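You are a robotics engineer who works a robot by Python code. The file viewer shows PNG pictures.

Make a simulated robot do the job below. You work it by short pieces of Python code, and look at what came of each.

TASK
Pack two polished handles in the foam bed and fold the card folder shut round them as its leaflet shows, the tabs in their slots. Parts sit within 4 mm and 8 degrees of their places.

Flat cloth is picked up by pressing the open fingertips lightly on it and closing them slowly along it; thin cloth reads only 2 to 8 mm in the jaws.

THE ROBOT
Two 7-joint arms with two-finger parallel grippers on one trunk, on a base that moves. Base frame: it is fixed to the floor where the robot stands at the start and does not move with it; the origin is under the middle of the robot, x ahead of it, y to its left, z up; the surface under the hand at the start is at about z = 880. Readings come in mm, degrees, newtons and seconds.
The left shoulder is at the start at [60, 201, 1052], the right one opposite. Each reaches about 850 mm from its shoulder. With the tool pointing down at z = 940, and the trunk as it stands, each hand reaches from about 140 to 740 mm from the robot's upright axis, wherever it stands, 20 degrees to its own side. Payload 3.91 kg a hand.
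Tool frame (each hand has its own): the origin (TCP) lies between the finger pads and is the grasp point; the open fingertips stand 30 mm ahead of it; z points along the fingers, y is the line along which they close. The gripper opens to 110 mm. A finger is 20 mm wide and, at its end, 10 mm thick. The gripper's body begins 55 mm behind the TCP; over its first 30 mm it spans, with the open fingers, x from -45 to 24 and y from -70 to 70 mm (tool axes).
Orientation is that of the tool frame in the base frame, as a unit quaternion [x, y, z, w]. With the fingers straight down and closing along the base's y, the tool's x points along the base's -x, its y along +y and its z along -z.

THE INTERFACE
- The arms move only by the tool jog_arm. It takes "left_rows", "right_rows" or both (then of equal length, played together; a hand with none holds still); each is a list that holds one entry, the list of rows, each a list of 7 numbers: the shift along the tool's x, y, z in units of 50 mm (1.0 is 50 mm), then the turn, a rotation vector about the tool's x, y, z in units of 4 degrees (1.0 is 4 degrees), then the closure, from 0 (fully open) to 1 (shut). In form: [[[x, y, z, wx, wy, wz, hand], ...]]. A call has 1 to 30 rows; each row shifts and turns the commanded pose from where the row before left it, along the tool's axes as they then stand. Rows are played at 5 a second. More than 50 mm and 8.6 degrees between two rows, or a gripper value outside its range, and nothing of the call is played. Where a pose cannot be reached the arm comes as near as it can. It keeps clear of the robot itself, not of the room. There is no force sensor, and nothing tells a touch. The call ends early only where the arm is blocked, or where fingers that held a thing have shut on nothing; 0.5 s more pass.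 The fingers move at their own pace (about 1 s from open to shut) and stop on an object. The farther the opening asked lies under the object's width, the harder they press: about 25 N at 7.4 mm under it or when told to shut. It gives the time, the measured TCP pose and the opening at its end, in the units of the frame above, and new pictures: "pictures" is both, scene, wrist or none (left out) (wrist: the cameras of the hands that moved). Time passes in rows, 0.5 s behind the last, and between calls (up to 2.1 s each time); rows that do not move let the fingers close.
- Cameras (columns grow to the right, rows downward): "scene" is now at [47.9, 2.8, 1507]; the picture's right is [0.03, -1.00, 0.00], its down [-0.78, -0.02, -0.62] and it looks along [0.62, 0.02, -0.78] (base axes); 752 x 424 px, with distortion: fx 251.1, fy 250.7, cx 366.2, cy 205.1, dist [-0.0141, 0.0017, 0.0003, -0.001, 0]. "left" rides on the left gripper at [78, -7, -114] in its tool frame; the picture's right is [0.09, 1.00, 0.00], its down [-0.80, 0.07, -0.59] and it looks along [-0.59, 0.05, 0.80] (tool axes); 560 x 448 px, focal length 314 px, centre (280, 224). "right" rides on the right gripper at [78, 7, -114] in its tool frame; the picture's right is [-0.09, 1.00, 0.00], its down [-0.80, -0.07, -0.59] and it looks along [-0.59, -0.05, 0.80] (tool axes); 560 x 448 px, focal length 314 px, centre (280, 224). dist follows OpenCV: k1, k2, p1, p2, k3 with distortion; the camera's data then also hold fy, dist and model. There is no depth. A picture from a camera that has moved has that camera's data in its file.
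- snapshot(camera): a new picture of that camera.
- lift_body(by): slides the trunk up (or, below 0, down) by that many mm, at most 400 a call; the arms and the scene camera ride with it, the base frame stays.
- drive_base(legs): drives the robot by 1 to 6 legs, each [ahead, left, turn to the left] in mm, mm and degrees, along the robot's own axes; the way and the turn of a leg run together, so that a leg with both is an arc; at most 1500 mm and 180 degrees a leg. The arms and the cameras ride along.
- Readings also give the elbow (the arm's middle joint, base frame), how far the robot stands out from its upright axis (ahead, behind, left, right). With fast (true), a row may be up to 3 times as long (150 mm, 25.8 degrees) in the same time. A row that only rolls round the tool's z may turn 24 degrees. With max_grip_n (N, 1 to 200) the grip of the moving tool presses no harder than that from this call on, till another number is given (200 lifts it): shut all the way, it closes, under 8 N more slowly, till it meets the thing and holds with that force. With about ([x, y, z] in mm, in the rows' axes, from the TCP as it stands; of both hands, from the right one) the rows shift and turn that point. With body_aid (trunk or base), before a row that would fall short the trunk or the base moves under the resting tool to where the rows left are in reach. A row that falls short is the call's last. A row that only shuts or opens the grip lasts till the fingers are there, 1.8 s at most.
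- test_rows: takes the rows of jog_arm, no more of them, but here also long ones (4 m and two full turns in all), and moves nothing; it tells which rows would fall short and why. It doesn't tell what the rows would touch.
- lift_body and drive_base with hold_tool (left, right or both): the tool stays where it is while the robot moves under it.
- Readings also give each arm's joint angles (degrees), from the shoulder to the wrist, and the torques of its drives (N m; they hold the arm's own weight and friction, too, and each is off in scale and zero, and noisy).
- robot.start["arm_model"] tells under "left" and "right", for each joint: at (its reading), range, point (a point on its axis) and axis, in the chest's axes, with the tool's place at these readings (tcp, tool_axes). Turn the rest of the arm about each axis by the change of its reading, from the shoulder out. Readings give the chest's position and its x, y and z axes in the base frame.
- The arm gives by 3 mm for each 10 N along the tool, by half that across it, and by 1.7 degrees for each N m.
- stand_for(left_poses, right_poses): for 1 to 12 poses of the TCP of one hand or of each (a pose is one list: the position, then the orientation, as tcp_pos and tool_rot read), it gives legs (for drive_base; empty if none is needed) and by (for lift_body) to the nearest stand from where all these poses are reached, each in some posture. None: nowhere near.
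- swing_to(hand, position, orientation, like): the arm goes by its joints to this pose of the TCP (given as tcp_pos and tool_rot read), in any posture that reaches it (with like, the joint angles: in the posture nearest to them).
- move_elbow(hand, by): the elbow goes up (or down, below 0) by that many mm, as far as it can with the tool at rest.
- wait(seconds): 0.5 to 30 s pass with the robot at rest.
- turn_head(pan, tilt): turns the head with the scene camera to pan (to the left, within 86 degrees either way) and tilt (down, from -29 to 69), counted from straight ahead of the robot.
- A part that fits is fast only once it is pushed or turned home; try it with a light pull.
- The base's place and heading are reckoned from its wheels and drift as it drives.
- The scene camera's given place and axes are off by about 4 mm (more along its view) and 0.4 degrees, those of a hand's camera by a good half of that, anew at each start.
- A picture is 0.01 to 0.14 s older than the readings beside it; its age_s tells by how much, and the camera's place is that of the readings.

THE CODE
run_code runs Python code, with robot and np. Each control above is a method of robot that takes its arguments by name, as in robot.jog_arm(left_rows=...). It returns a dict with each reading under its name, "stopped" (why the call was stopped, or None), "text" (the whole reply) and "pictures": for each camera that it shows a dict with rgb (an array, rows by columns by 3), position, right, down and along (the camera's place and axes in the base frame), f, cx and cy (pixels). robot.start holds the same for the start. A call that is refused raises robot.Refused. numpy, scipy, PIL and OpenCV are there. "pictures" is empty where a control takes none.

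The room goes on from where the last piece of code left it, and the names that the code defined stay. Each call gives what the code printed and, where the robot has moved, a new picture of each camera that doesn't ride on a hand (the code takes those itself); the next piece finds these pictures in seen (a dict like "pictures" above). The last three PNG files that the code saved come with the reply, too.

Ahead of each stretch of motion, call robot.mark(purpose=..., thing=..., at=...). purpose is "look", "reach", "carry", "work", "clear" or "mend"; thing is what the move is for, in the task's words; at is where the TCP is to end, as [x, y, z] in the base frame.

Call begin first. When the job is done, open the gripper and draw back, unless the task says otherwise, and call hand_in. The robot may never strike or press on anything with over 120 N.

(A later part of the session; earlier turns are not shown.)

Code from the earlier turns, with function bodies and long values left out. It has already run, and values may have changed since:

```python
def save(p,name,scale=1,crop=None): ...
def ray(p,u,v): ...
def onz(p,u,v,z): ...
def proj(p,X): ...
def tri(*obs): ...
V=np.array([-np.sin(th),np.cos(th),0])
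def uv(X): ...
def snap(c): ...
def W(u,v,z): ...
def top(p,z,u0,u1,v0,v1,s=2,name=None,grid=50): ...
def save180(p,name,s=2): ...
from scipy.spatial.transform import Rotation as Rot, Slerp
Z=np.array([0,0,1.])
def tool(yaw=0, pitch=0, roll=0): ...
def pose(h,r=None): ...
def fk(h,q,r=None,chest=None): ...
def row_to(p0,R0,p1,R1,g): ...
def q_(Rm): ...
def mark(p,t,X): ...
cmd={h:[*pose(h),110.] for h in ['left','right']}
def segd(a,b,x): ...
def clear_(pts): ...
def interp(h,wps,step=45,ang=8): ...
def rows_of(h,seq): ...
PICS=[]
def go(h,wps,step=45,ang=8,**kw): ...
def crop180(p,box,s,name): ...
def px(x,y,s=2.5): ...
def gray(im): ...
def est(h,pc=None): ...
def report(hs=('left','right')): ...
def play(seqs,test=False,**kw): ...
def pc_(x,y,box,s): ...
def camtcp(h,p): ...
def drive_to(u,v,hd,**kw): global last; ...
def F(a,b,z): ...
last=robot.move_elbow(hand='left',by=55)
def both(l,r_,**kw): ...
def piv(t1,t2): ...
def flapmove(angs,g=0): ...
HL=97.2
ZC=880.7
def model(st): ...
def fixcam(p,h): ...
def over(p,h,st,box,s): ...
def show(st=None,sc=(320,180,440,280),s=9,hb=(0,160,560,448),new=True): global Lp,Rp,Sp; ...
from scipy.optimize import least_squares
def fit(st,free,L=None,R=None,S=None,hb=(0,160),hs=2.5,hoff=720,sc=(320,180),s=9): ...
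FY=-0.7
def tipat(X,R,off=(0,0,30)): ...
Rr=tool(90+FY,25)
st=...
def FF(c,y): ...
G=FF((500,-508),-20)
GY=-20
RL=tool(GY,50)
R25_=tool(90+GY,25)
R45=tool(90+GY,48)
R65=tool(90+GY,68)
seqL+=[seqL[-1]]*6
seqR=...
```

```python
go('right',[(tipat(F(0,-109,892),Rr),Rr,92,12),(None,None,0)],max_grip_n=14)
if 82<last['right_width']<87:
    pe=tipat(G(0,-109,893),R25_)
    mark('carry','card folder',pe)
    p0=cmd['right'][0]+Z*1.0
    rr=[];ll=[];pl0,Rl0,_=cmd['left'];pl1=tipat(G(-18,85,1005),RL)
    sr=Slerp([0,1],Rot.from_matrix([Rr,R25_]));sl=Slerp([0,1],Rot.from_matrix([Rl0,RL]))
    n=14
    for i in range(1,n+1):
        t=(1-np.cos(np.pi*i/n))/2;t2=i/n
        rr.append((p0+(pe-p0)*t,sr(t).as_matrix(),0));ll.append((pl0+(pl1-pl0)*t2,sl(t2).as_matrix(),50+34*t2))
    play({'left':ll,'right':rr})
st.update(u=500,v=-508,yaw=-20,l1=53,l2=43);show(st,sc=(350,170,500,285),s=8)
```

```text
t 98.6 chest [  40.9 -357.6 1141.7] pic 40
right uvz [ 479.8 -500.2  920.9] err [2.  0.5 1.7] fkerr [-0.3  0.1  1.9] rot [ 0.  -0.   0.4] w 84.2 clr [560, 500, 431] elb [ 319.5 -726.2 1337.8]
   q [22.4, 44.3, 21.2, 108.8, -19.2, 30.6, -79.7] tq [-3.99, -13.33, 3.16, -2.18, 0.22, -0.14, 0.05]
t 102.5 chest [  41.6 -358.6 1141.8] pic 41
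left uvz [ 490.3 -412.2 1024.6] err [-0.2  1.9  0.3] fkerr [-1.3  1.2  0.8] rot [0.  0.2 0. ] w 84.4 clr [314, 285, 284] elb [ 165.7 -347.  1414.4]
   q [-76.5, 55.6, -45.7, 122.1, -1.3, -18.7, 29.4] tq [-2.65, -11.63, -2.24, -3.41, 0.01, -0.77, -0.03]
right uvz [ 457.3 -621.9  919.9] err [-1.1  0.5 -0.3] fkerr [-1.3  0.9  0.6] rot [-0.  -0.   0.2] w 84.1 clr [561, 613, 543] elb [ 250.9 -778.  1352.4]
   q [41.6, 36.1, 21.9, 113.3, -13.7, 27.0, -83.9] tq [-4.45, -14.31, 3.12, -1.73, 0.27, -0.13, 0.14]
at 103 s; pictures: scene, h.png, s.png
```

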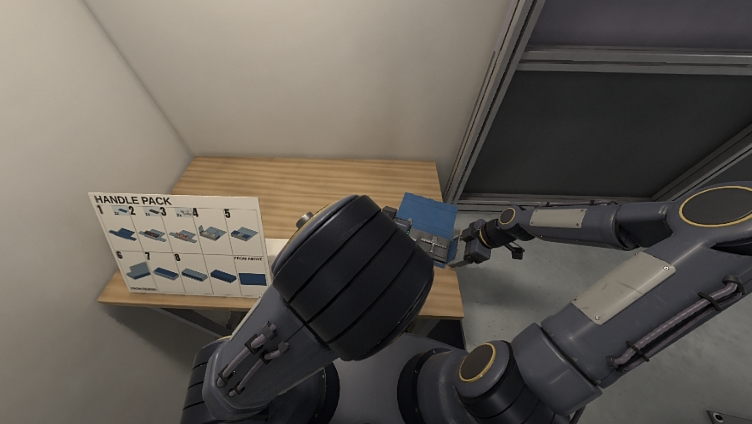

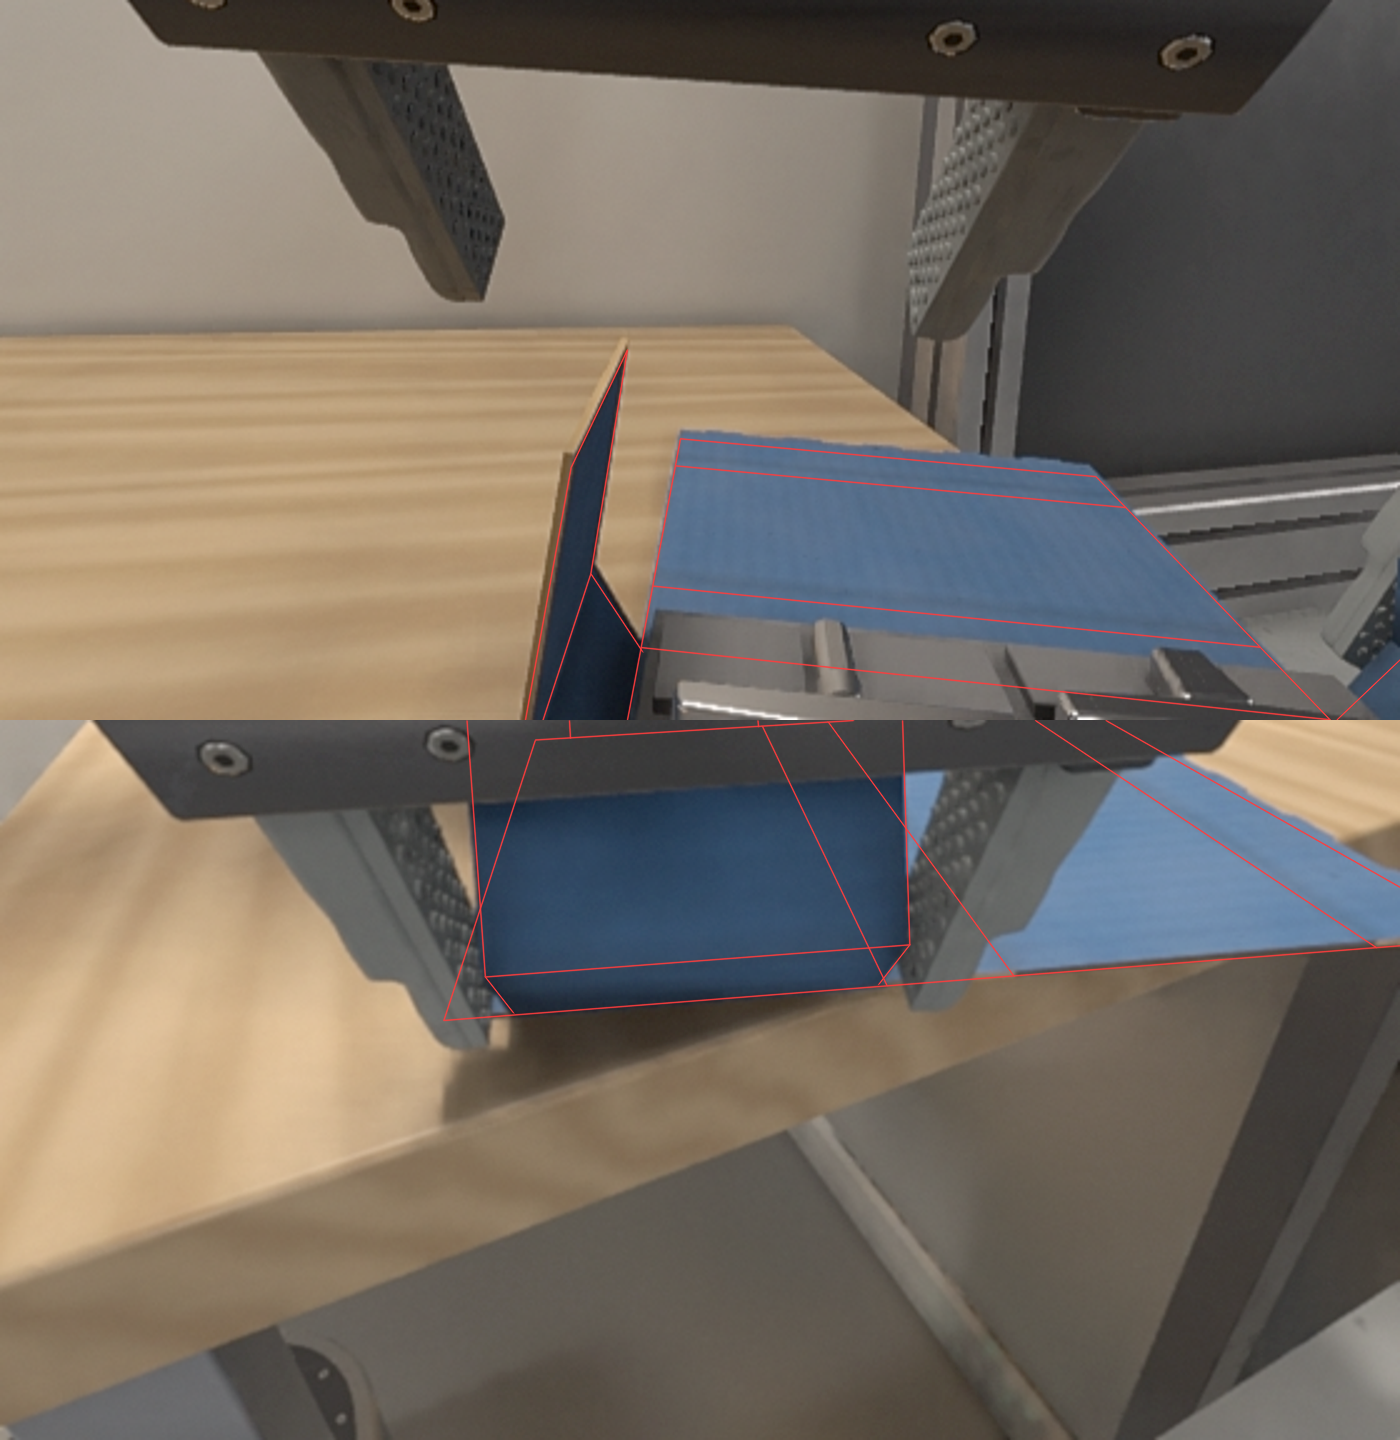

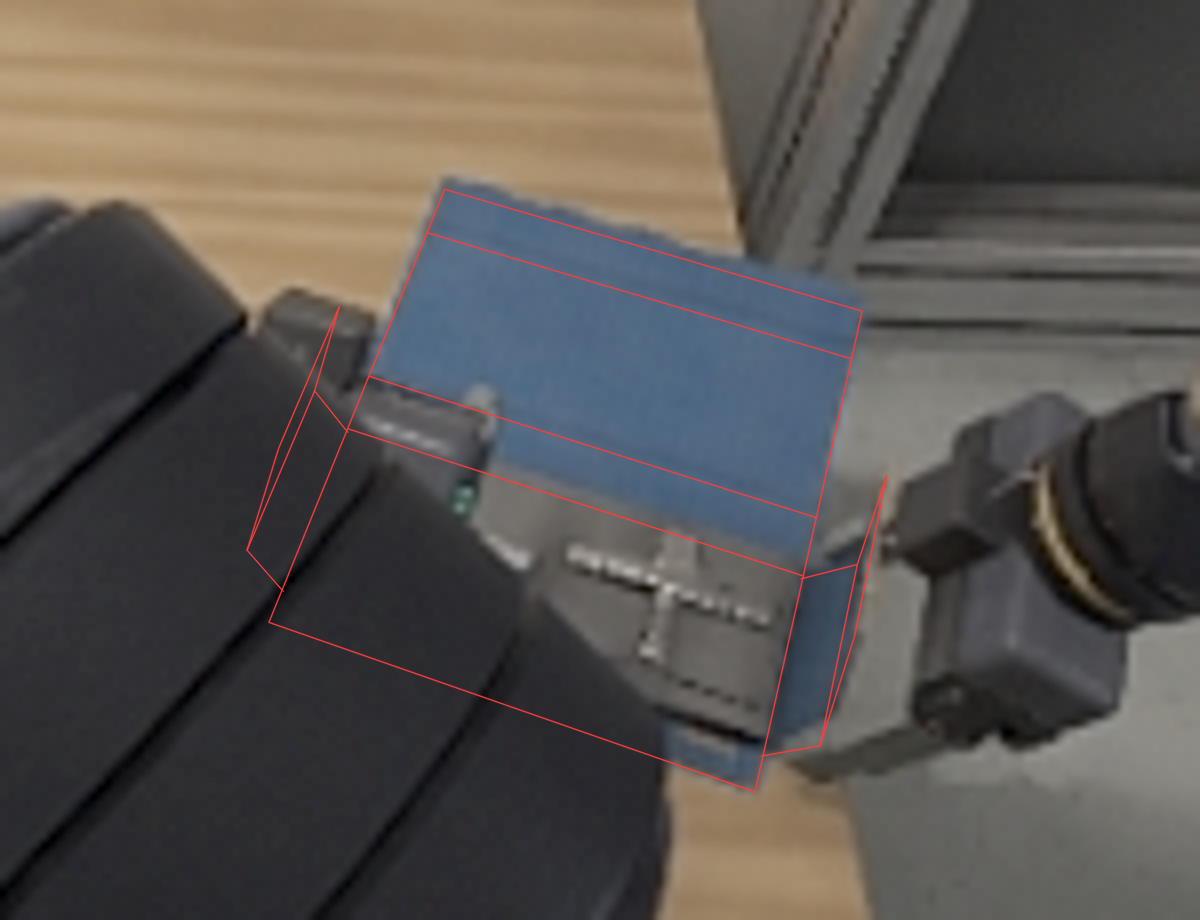

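```python
def ik(h,p,R,lean,q0):
    rng=np.array(robot.start['arm_model'][h]['range'])
    def lean_of(pts):
        s,e,w=pts[1],pts[3],pts[5];a=(w-s)/np.linalg.norm(w-s);up=Z-a*a[2];up/=np.linalg.norm(up);o=np.cross(up,a)*(1 if h=='left' else -1)
        return np.degrees(np.arctan2((e-s)@o,(e-s)@up))
    def res(q):
        pts,Rq=fk(h,q);return np.concatenate([pts[-1]-p,3*Rot.from_matrix(Rq@R.T).as_rotvec(degrees=True),[lean_of(pts)-lean]])
    o=least_squares(res,np.clip(q0,rng[:,0]+1,rng[:,1]-1),bounds=(rng[:,0],rng[:,1]));pts=fk(h,o.x)[0]
    return o.x,round(o.cost,2),uv(pts[3]),clear_(pts)
for nm,p in (('now',cmd['left'][0]),('hold',tipat(G(-18,0,916),RL))):
    for lean in (-20,-10,0,10,20,30,40):
        print(nm,lean,*ik('left',p,RL,lean,[-40,45,0,120,-80,20,-50]),'|',ik('left',p,RL,lean,[-40,45,0,120,60,-20,90])[0][4:])
```

```text
now -20 [-75.3  55.  -44.1 121.8   2.6 -18.8  24.8] 0.0 [ 171.  -342.8 1415.9] [314, 286, 285] | [  2.6 -18.8  24.8]
now -10 [-67.   49.8 -33.6 121.8  23.1 -20.9  -1.4] 0.0 [ 201.1 -305.9 1428.6] [314, 286, 285] | [ 23.1 -20.9  -1.4]
now 0 [-57.   45.9 -21.3 121.8  37.3 -25.5 -21.4] 0.0 [ 232.4 -268.1 1432.9] [314, 285, 285] | [ 37.3 -25.5 -21.4]
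now 10 [-45.5  43.8  -7.7 121.8  45.6 -31.5 -35.7] 0.0 [ 264.1 -230.5 1428.6] [311, 275, 285] | [ 45.6 -31.5 -35.7]
now 20 [-33.4  43.7   6.6 121.8  50.1 -38.3 -46.3] 0.0 [ 295.  -194.3 1415.9] [286, 258, 285] | [ 50.1 -38.3 -46.3]
now 30 [-21.8  45.7  20.3 121.8  52.2 -45.3 -54.8] 0.0 [ 324.3 -160.6 1395.1] [257, 234, 285] | [ 52.2 -45.3 -54.8]
now 40 [-11.7  49.4  32.7 121.8  52.8 -52.5 -62.1] 0.0 [ 351.2 -130.4 1366.8] [222, 204, 285] | [ 52.8 -52.5 -62.1]
hold -20 [-75.9  71.9 -30.9 112.3  32.4 -24.5   9.7] 0.0 [ 178.9 -414.4 1347.3] [314, 359, 359] | [ 32.4 -24.5   9.7]
hold -10 [-68.3  68.4 -22.2 112.3  40.9 -29.7  -5.5] 0.0 [ 216.6 -389.  1359.1] [314, 359, 359] | [ 40.9 -29.7  -5.5]
hold 0 [-60.1  66.  -13.  112.3  45.7 -35.6 -17.2] 0.0 [ 254.3 -361.5 1363.1] [314, 353, 359] | [ 45.7 -35.6 -17.2]
hold 10 [-51.5  64.8  -3.3 112.3  48.  -41.9 -26.6] 0.0 [ 291.1 -332.6 1359.1] [306, 331, 359] | [ 48.  -41.9 -26.6]
hold 20 [-42.7  65.    6.5 112.3  48.6 -48.3 -34.7] 0.0 [ 325.7 -303.3 1347.2] [282, 300, 359] | [ 48.6 -48.3 -34.7]
hold 30 [-34.1  66.6  16.1 112.3  48.1 -54.8 -42. ] 0.0 [ 357.1 -274.4 1327.9] [250, 263, 359] | [ 48.1 -54.8 -42. ]
hold 40 [-26.1  69.4  25.1 112.3  46.7 -61.1 -48.9] 0.0 [ 384.4 -246.7 1301.5] [213, 220, 359] | [ 46.7 -61.1 -48.9]
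at 103 s; pictures: none, as the robot has not moved
```

```python
q0=np.array(last['left_joint angles']);q1=ik('left',cmd['left'][0],RL,25,[-30,44,10,121,50,-40,-50])[0]
for t in np.linspace(0,1,7):
    pts,Rq=fk('left',q0+(q1-q0)*t);print(uv(pts[-1]+Rq[:,2]*30))
```

```text
[ 510.8 -420.8 1005.7]
[ 505.1 -431.9  987. ]
[ 502.2 -439.8  978.4]
[ 502.4 -443.3  977.9]
[ 505.  -441.5  983.4]
[ 508.8 -434.3  992.9]
[ 512.2 -422.  1005. ]
at 103 s; pictures: none, as the robot has not moved
```

```python
mark('reach','side flaps of the card folder',tipat(G(-18,75,952),RL))
last=robot.move_elbow(hand='left',by=20);print(last['stopped']);report(['left'])
R48=tool(90+GY,48)
go('right',[(None,None,96,-2)])
both([(tipat(G(-18,80,985),RL),RL,84,-3),(tipat(G(-18,76,952),RL),RL,84,-5)],[(tipat(G(0,-137,918),tool(90+GY,35)),tool(90+GY,35),96,-3),(tipat(G(6,-136,932),R48),R48,20,-3),(tipat(G(10,-134,935),R48),R48,20,-2)])
show(st,sc=(350,170,500,285),s=8)
```

```text
None
left uvz [ 490.  -412.  1023.1] err [-0.5  2.1 -1.2] fkerr [-0.4  1.9 -0.1] rot [0.  0.2 0. ] w 84.4 clr [314, 284, 284] elb [ 197.6 -309.3 1428.2]
   q [-68.1, 50.2, -35.0, 122.0, 20.8, -20.4, 1.5] tq [-3.26, -11.58, -0.98, -3.44, -0.18, -0.85, -0.04]
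t 104.5 chest [  41.8 -358.3 1142.1] pic 42
right uvz [ 457.2 -621.4  920. ] err [-1.2  0.9 -0.1] fkerr [-1.1  1.3  1.1] rot [0.1 0.  0.2] w 96.1 clr [560, 613, 543] elb [ 250.9 -778.  1352.6]
   q [41.7, 36.1, 22.0, 113.3, -13.6, 27.0, -84.0] tq [-3.57, -13.62, 3.02, -2.32, 0.22, 0.0, 0.07]
t 106.7 chest [  41.6 -358.8 1142.1] pic 43
left uvz [ 487.7 -424.7  972.4] err [ 0.2 -2.1  1.1] fkerr [-0.4 -1.7  2.3] rot [0.  0.2 0. ] w 84.4 clr [314, 290, 290] elb [ 227.  -342.8 1395.2]
   q [-64.1, 59.0, -29.7, 120.6, 20.7, -28.3, 5.1] tq [-3.28, -13.37, -1.43, -2.77, -0.08, -0.78, 0.0]
right uvz [ 456.5 -657.7  954.6] err [ 0.5  0.6 -0.4] fkerr [0.3 1.3 1.5] rot [0.  0.2 0.2] w 66.2 clr [561, 710, 575] elb [ 176.6 -849.1 1300.9]
   q [71.0, 42.6, 43.9, 106.4, 2.3, 42.5, -109.8] tq [-3.18, -15.18, 4.05, -1.43, 0.54, 0.17, 0.12]
at 107 s; pictures: scene, h.png, s.png
```

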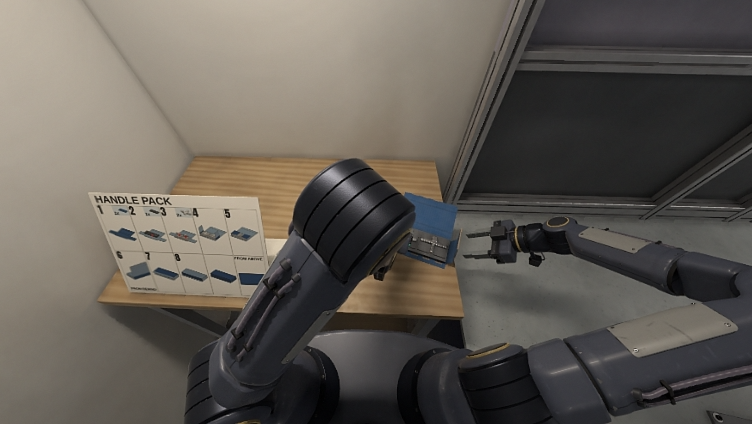

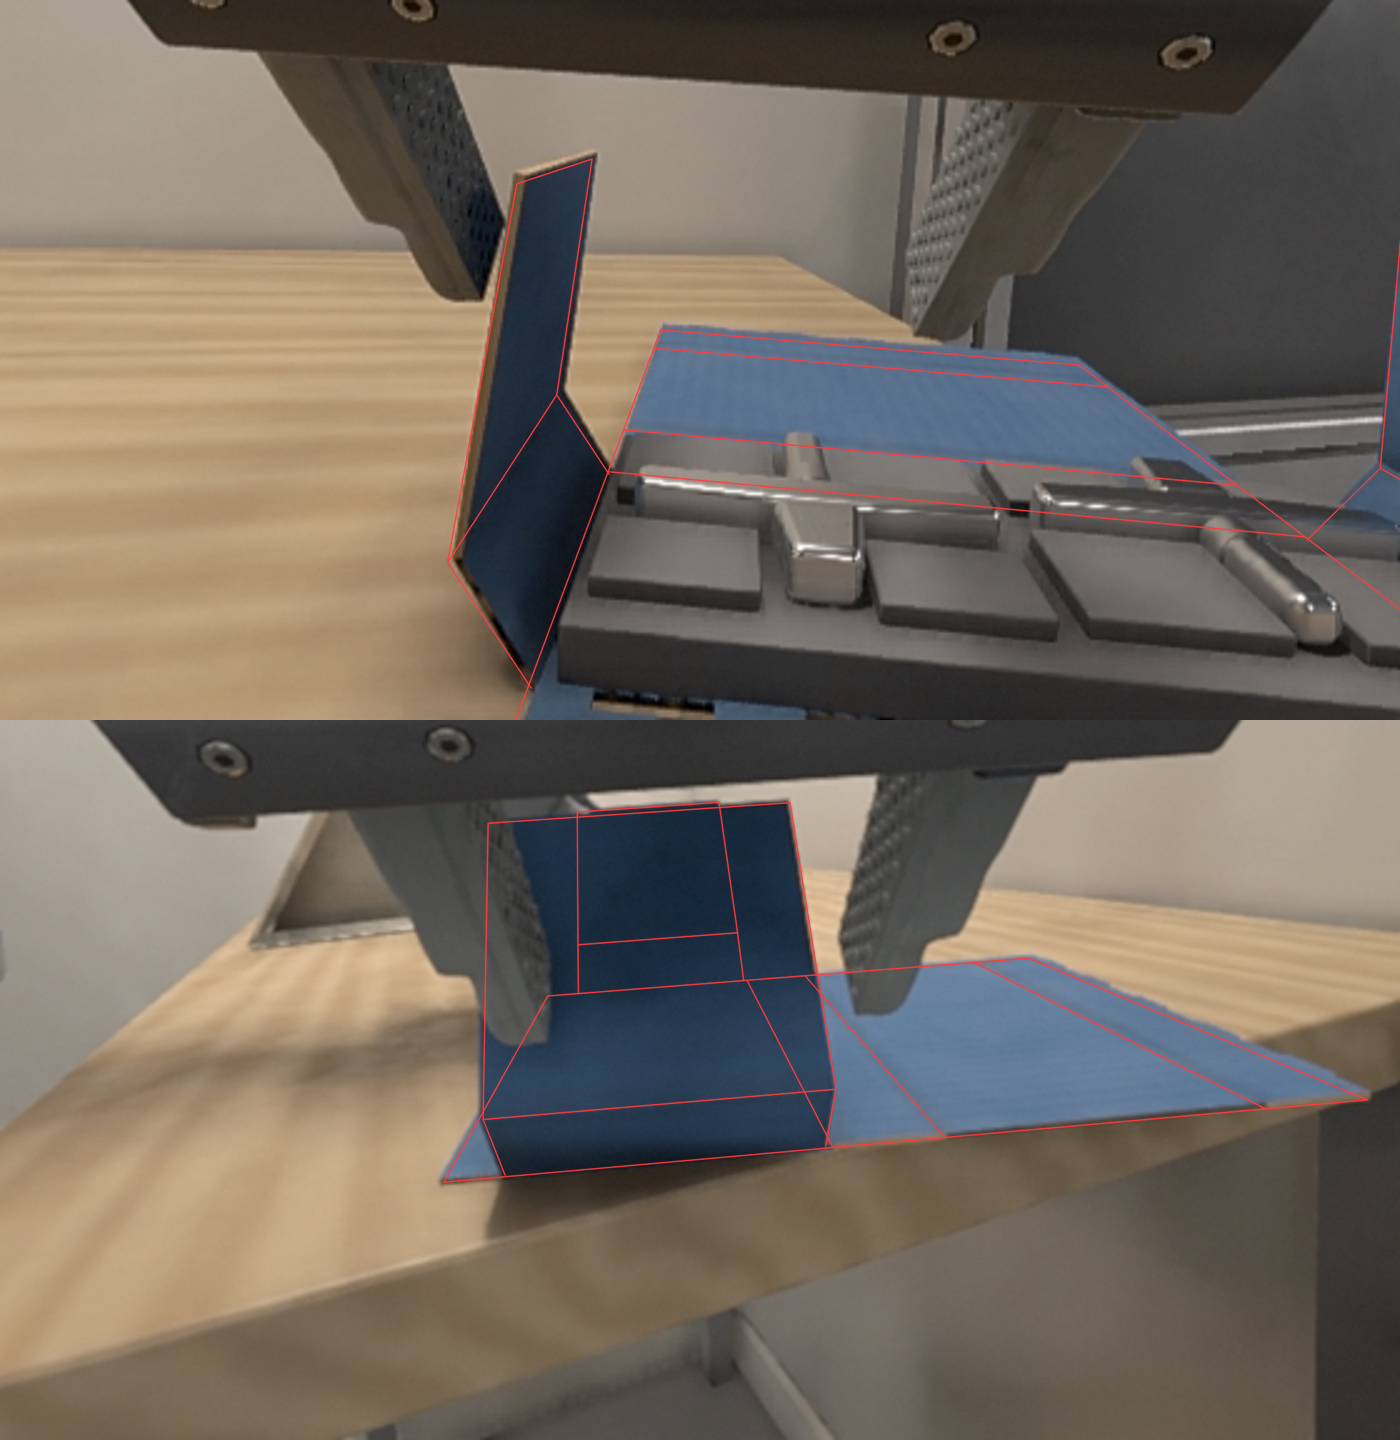

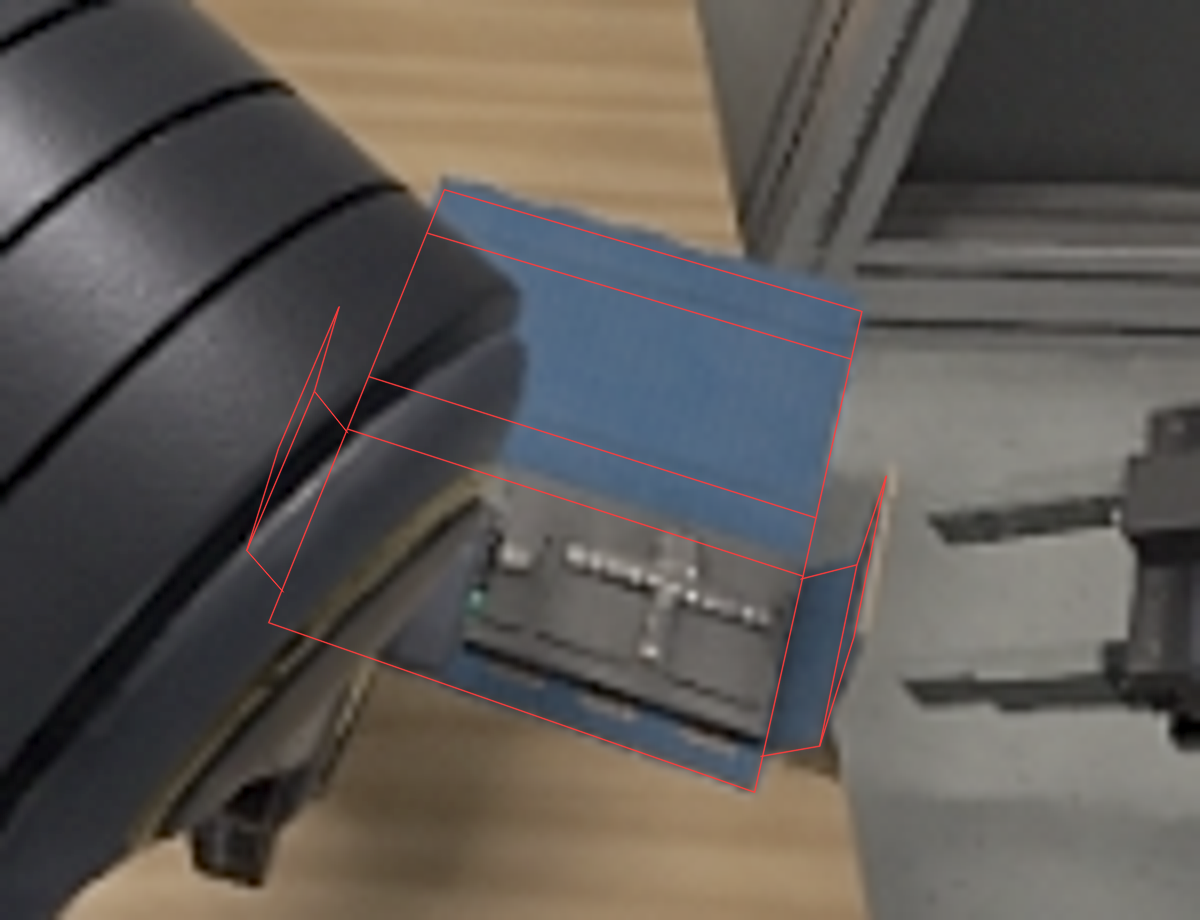

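```python
def flap_pt(t,d,off,e=0):
    a1=np.radians(53+36*t);a2=np.radians(96+(84+e)*t)
    return HL+27.7*np.cos(a1)+d*np.cos(a2)+off*np.sin(a2),ZC+0.4+27.7*np.sin(a1)+d*np.sin(a2)-off*np.cos(a2)
def Lpose(t):
    b,z=flap_pt(t,48,0.7);return tipat(G(-18,b-48,z+7.3),RL)
def Rpose(t):
    b,z=flap_pt(t,28,0.7+9.5*abs(np.sin(np.radians(96+85*t-138))),1);return tipat(G(15,-b,z),R48)
mark('work','side flaps of the card folder',Lpose(1))
ts=[0,.06,.13,.2,.28,.36,.44,.52,.6,.68]
l=[(Lpose(0)+V*3,RL,96,-2)]+[(Lpose(t),RL,96,-1) for t in ts]
r_=[(Rpose(0)-V*3,R48,14,-2)]+[(Rpose(min(1,t/.6)),R48,14,-1) for t in ts]
both(l,r_);st.update(l1=77.5,l2=75.6,r1=89,r2=92);show(st,sc=(350,170,500,285),s=8)
```

```text
t 109.9 chest [  41.3 -358.6 1142.1] pic 44
left uvz [ 464.4 -480.3  958.2] err [-1.4  1.8  1.1] fkerr [-1.8  1.5  1.2] rot [0.1 0.3 0. ] w 96.3 clr [314, 349, 349] elb [ 184.7 -391.6 1371.2]
   q [-74.2, 66.5, -30.6, 114.9, 32.5, -23.8, 5.2] tq [-2.39, -14.2, -1.82, -2.79, -0.11, -0.77, -0.02]
right uvz [ 483.7 -599.2  936.9] err [1.1 0.2 1.3] fkerr [-0.4 -0.1  1.4] rot [ 0.3 -0.   0.4] w 12.9 clr [561, 654, 525] elb [ 220.5 -844.7 1280.2]
   q [61.6, 47.6, 41.4, 107.7, 1.2, 33.2, -104.8] tq [-2.66, -13.34, 2.74, -1.08, -0.09, -0.02, 0.08]
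at 110 s; pictures: scene, h.png, s.png
```

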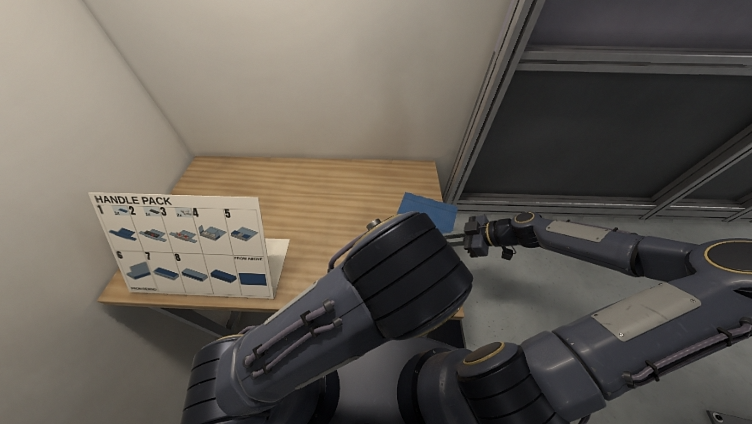

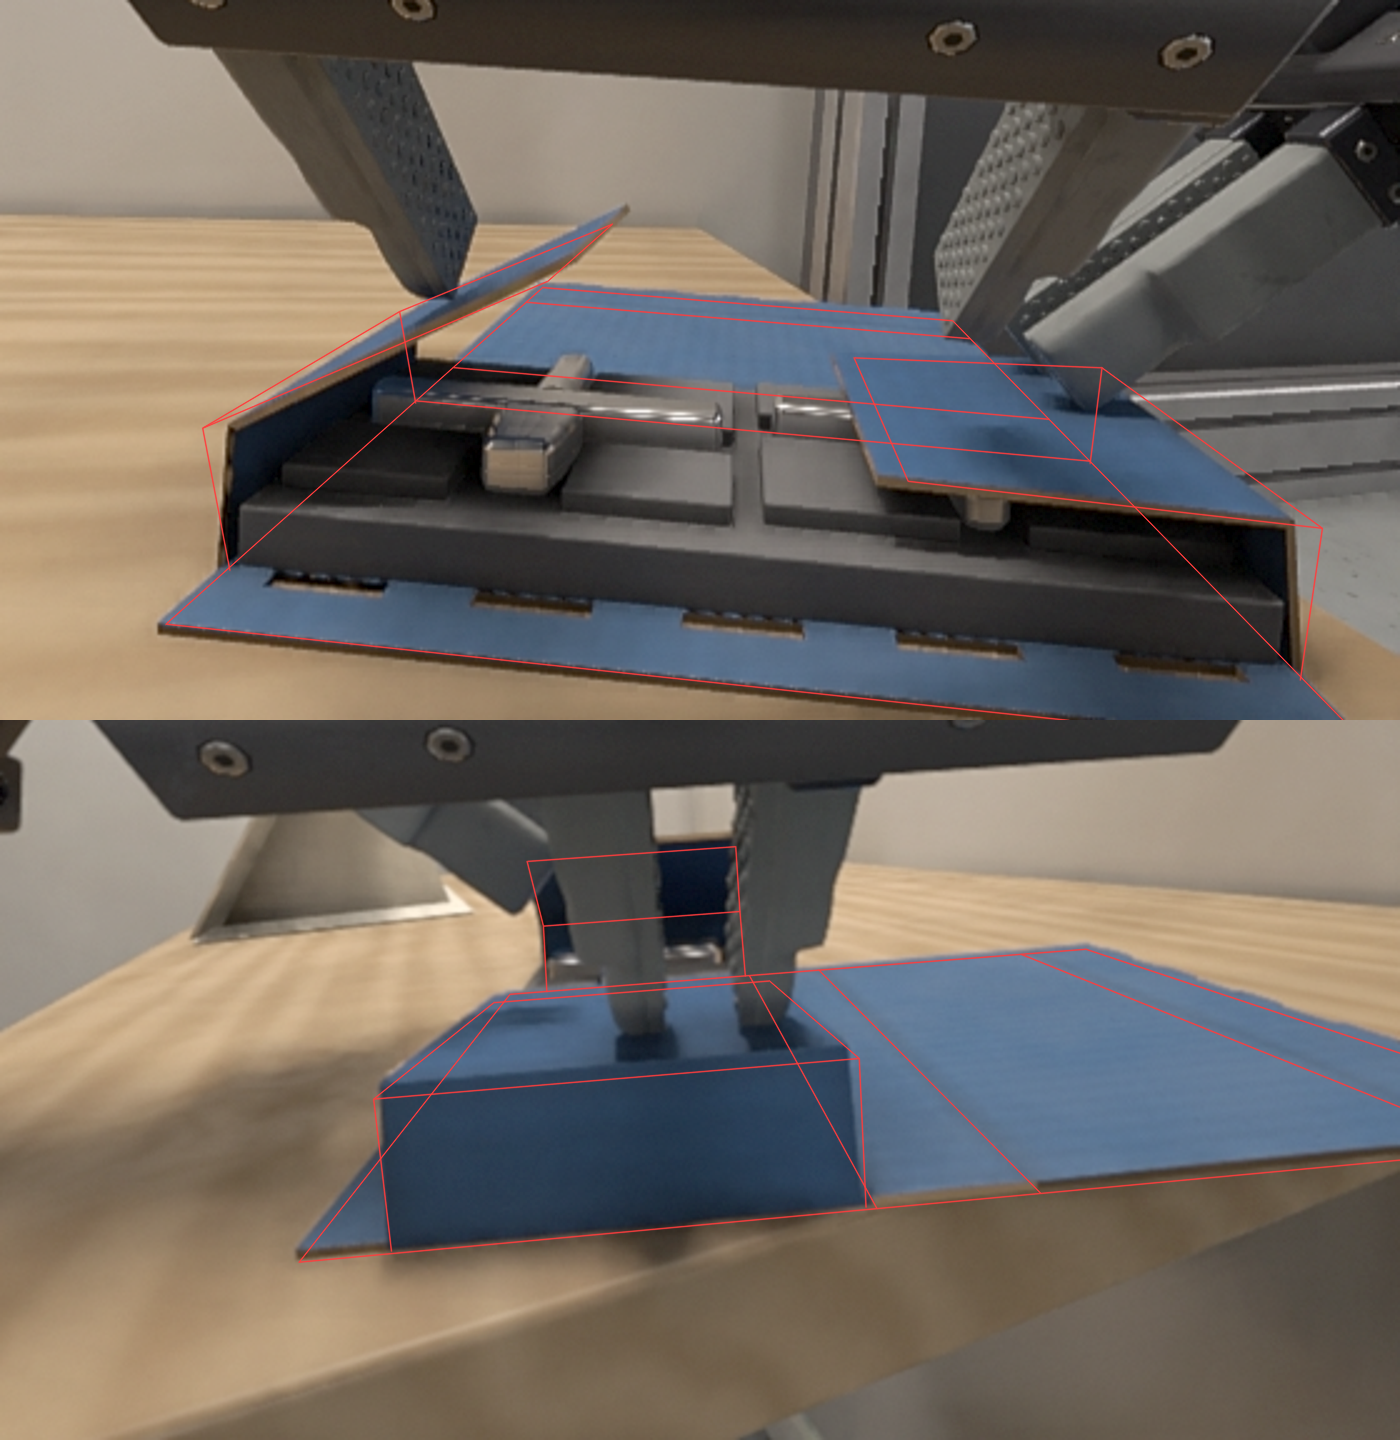

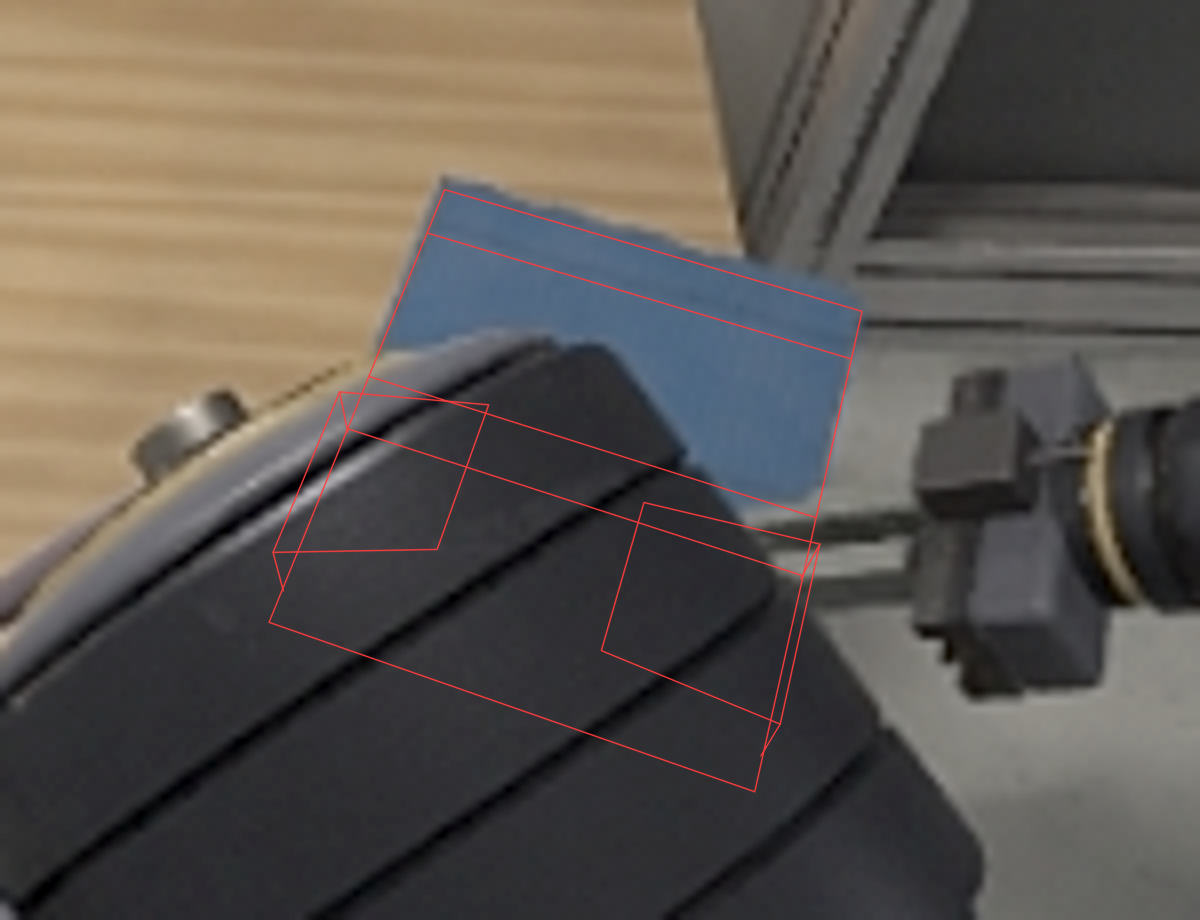

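```python
l=[(tipat(G(-18,b,z),RL),RL,96,-1) for b,z in ((10,932),(8,926),(7,921),(6.7,917),(6.7,914.5),(6.7,913.3))]
gb=G(0,1,0)-G(0,0,0);ga=G(1,0,0)-G(0,0,0)
r_=[(Rpose(1)-gb*4.5,R48,14,-2),(None,None,14,-4)]
both(l,r_);st.update(l1=89,l2=92,r1=89,r2=92);show(st,sc=(350,170,500,285),s=4)
```

```text
t 111.3 chest [  41.1 -358.8 1142.2] pic 45
left uvz [ 463.8 -488.8  935.9] err [ 0.  -1.1  3.3] fkerr [-1.3 -0.8  4.3] rot [ 0.  -0.  -0.1] w 96.3 clr [314, 354, 354] elb [ 190.  -406.2 1353.2]
   q [-73.6, 70.5, -29.0, 113.1, 33.4, -26.1, 6.3] tq [-2.11, -11.7, -1.03, -1.49, 0.0, 0.02, 0.09]
right uvz [ 480.6 -603.1  936.8] err [-0.5  0.6  1.2] fkerr [0.  0.5 2. ] rot [ 0.3 -0.   0.4] w 12.9 clr [561, 658, 528] elb [ 218.  -845.4 1281. ]
   q [62.1, 47.4, 41.5, 107.6, 1.2, 33.6, -105.0] tq [-3.24, -13.64, 3.35, -1.33, 0.15, 0.09, 0.1]
at 111 s; pictures: scene, h.png, s.png
```

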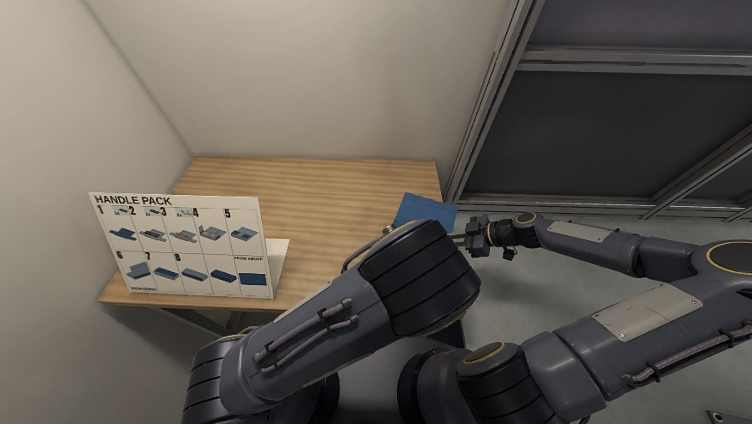

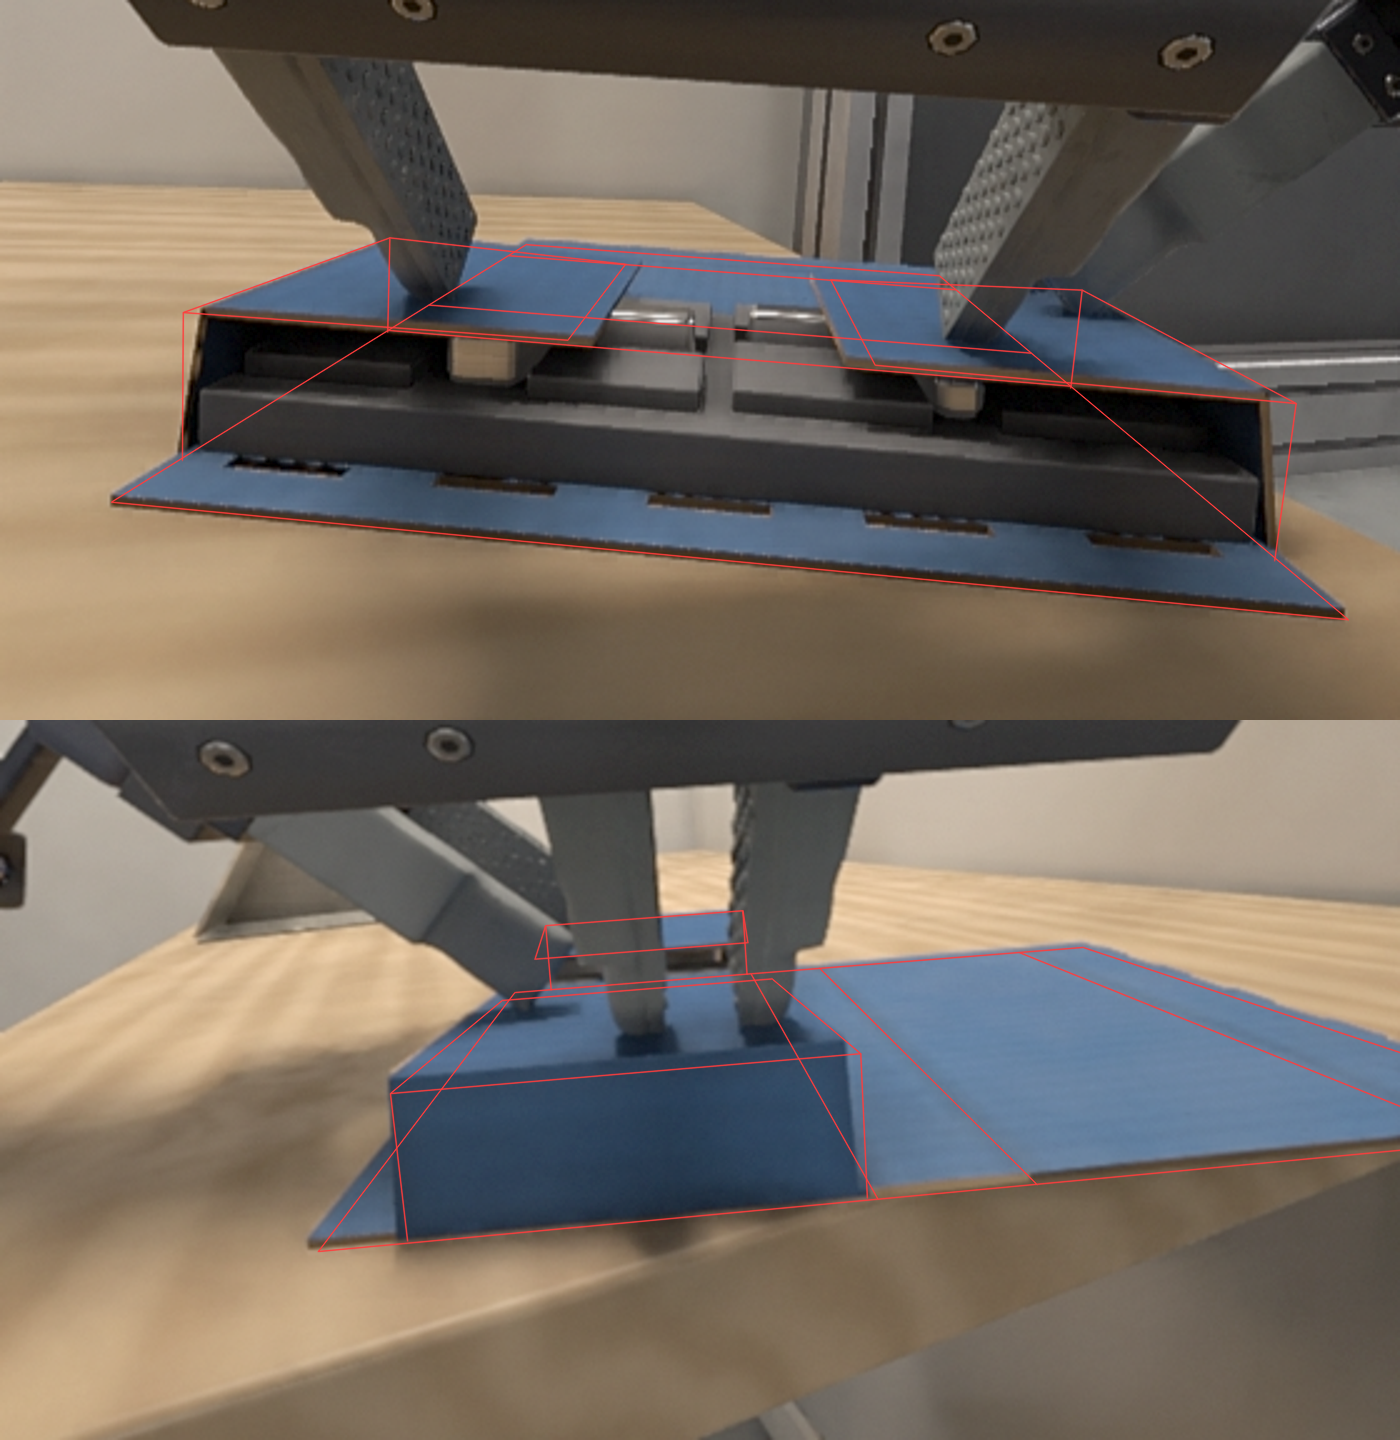

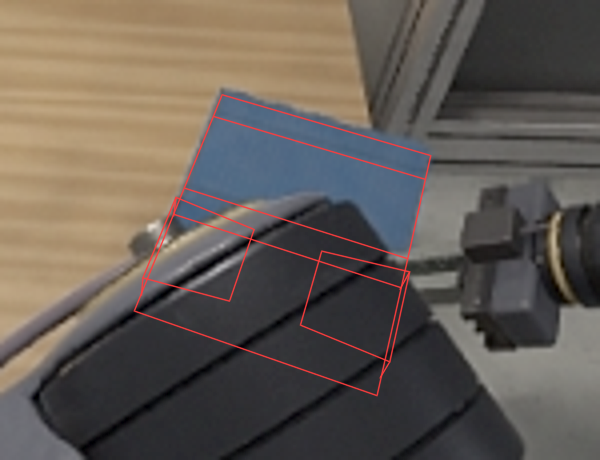

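```python
st=fit(st,['u','v','yaw','l1','r1','l2','r2'],L=dict(lipl=(111,499),lipr=(1345,612),l0n=(181,452),r0n=(1273,550),l1n=(204,312),r1n=(1267,398),l2n=(592,343),r2n=(842,360),b3l=(528,240)),R=dict(lipr=(309,1245),r1n=(391,1078),r1f=(845,1042),r0n=(397,1240),b1r=(1030,1178)))
print([uv(onz(fixcam(Rp,'right'),559.5-x/2.5,447.5-(160+(y-720)/2.5),880)) for x,y in ((10,1392),(300,1305))])
R75=tool(90+GY,75)
mark('reach','lid of the card folder',tipat(G(163,-77,858),R75))
r_=[(tipat(G(20,-84,930),R48),R48,10,-2),(tipat(G(75,-128,922),tool(90+GY,62)),tool(90+GY,62),0,-3),(tipat(G(150,-130,872),R75),R75,0,-3),(tipat(G(163,-112,857),R75),R75,0,-1),(tipat(G(163,-77,857),R75),R75,0,-3)]
l=[(None,None,96,-2),(None,None,106,-3)]
both(l,r_,test=True)
```

```text
{'u': 499.3, 'v': -507.7, 'yaw': -20.0, 'l1': 98.4, 'l2': 83.4, 'r1': 99.6, 'r2': 81.6, 'b1': 0, 'b2': 0, 'b3': 0} rms 0.82 off  [[-0.9  0.  -1.1]
 [ 0.9 -0.  -1.2]
 [ 0.   0.   0. ]]
[array([ 374. , -596.8,  880. ]), array([ 410.5, -595.1,  880. ])]
12 every row is in reach
at 111 s; pictures: scene
```

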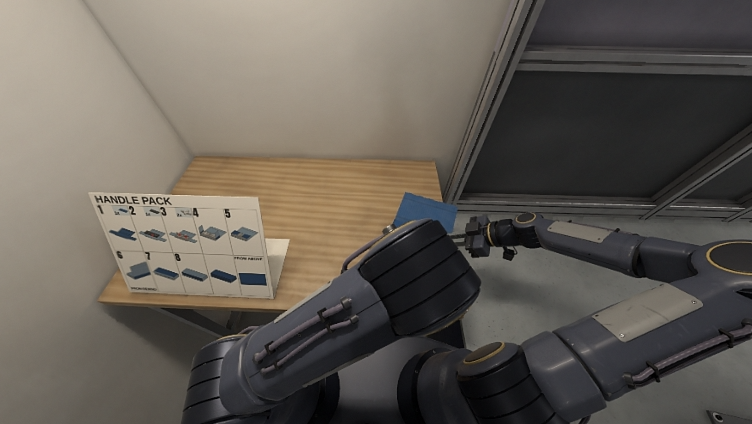

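```python
top(fixcam(PICS[41]['right'],'right'),880,350,750,-720,-480,3,'t.png',grid=20)
both([(None,None,96,-2),(None,None,107,-3)],r_[:-1]);st.update(l1=89,l2=92,r1=89,r2=92);show(st,sc=(350,170,560,285),s=5)
```

```text
t 113.6 chest [  41.7 -359.  1142.1] pic 46
left uvz [ 464.1 -489.   935.4] err [ 0.3 -1.3  2.8] fkerr [-1.2 -0.5  3.8] rot [ 0.  -0.3  0.1] w 107.3 clr [314, 354, 354] elb [ 190.7 -406.8 1352.6]
   q [-73.6, 70.6, -28.9, 113.3, 33.4, -26.7, 6.4] tq [-1.63, -11.3, -0.66, -1.24, -0.1, 0.26, 0.06]
right uvz [ 606.5 -695.2  864.3] err [ 1.5  1.1 -0.4] fkerr [1.  1.3 0.4] rot [0.1 0.1 0.6] w 0.3 clr [561, 762, 662] elb [ 276.9 -842.9 1080.5]
   q [58.6, 83.2, 47.1, 50.4, 5.9, 73.1, -118.8] tq [-4.55, -19.59, 4.53, -0.62, 0.99, 0.44, 0.08]
at 114 s; pictures: scene, t.png, h.png, s.png
```

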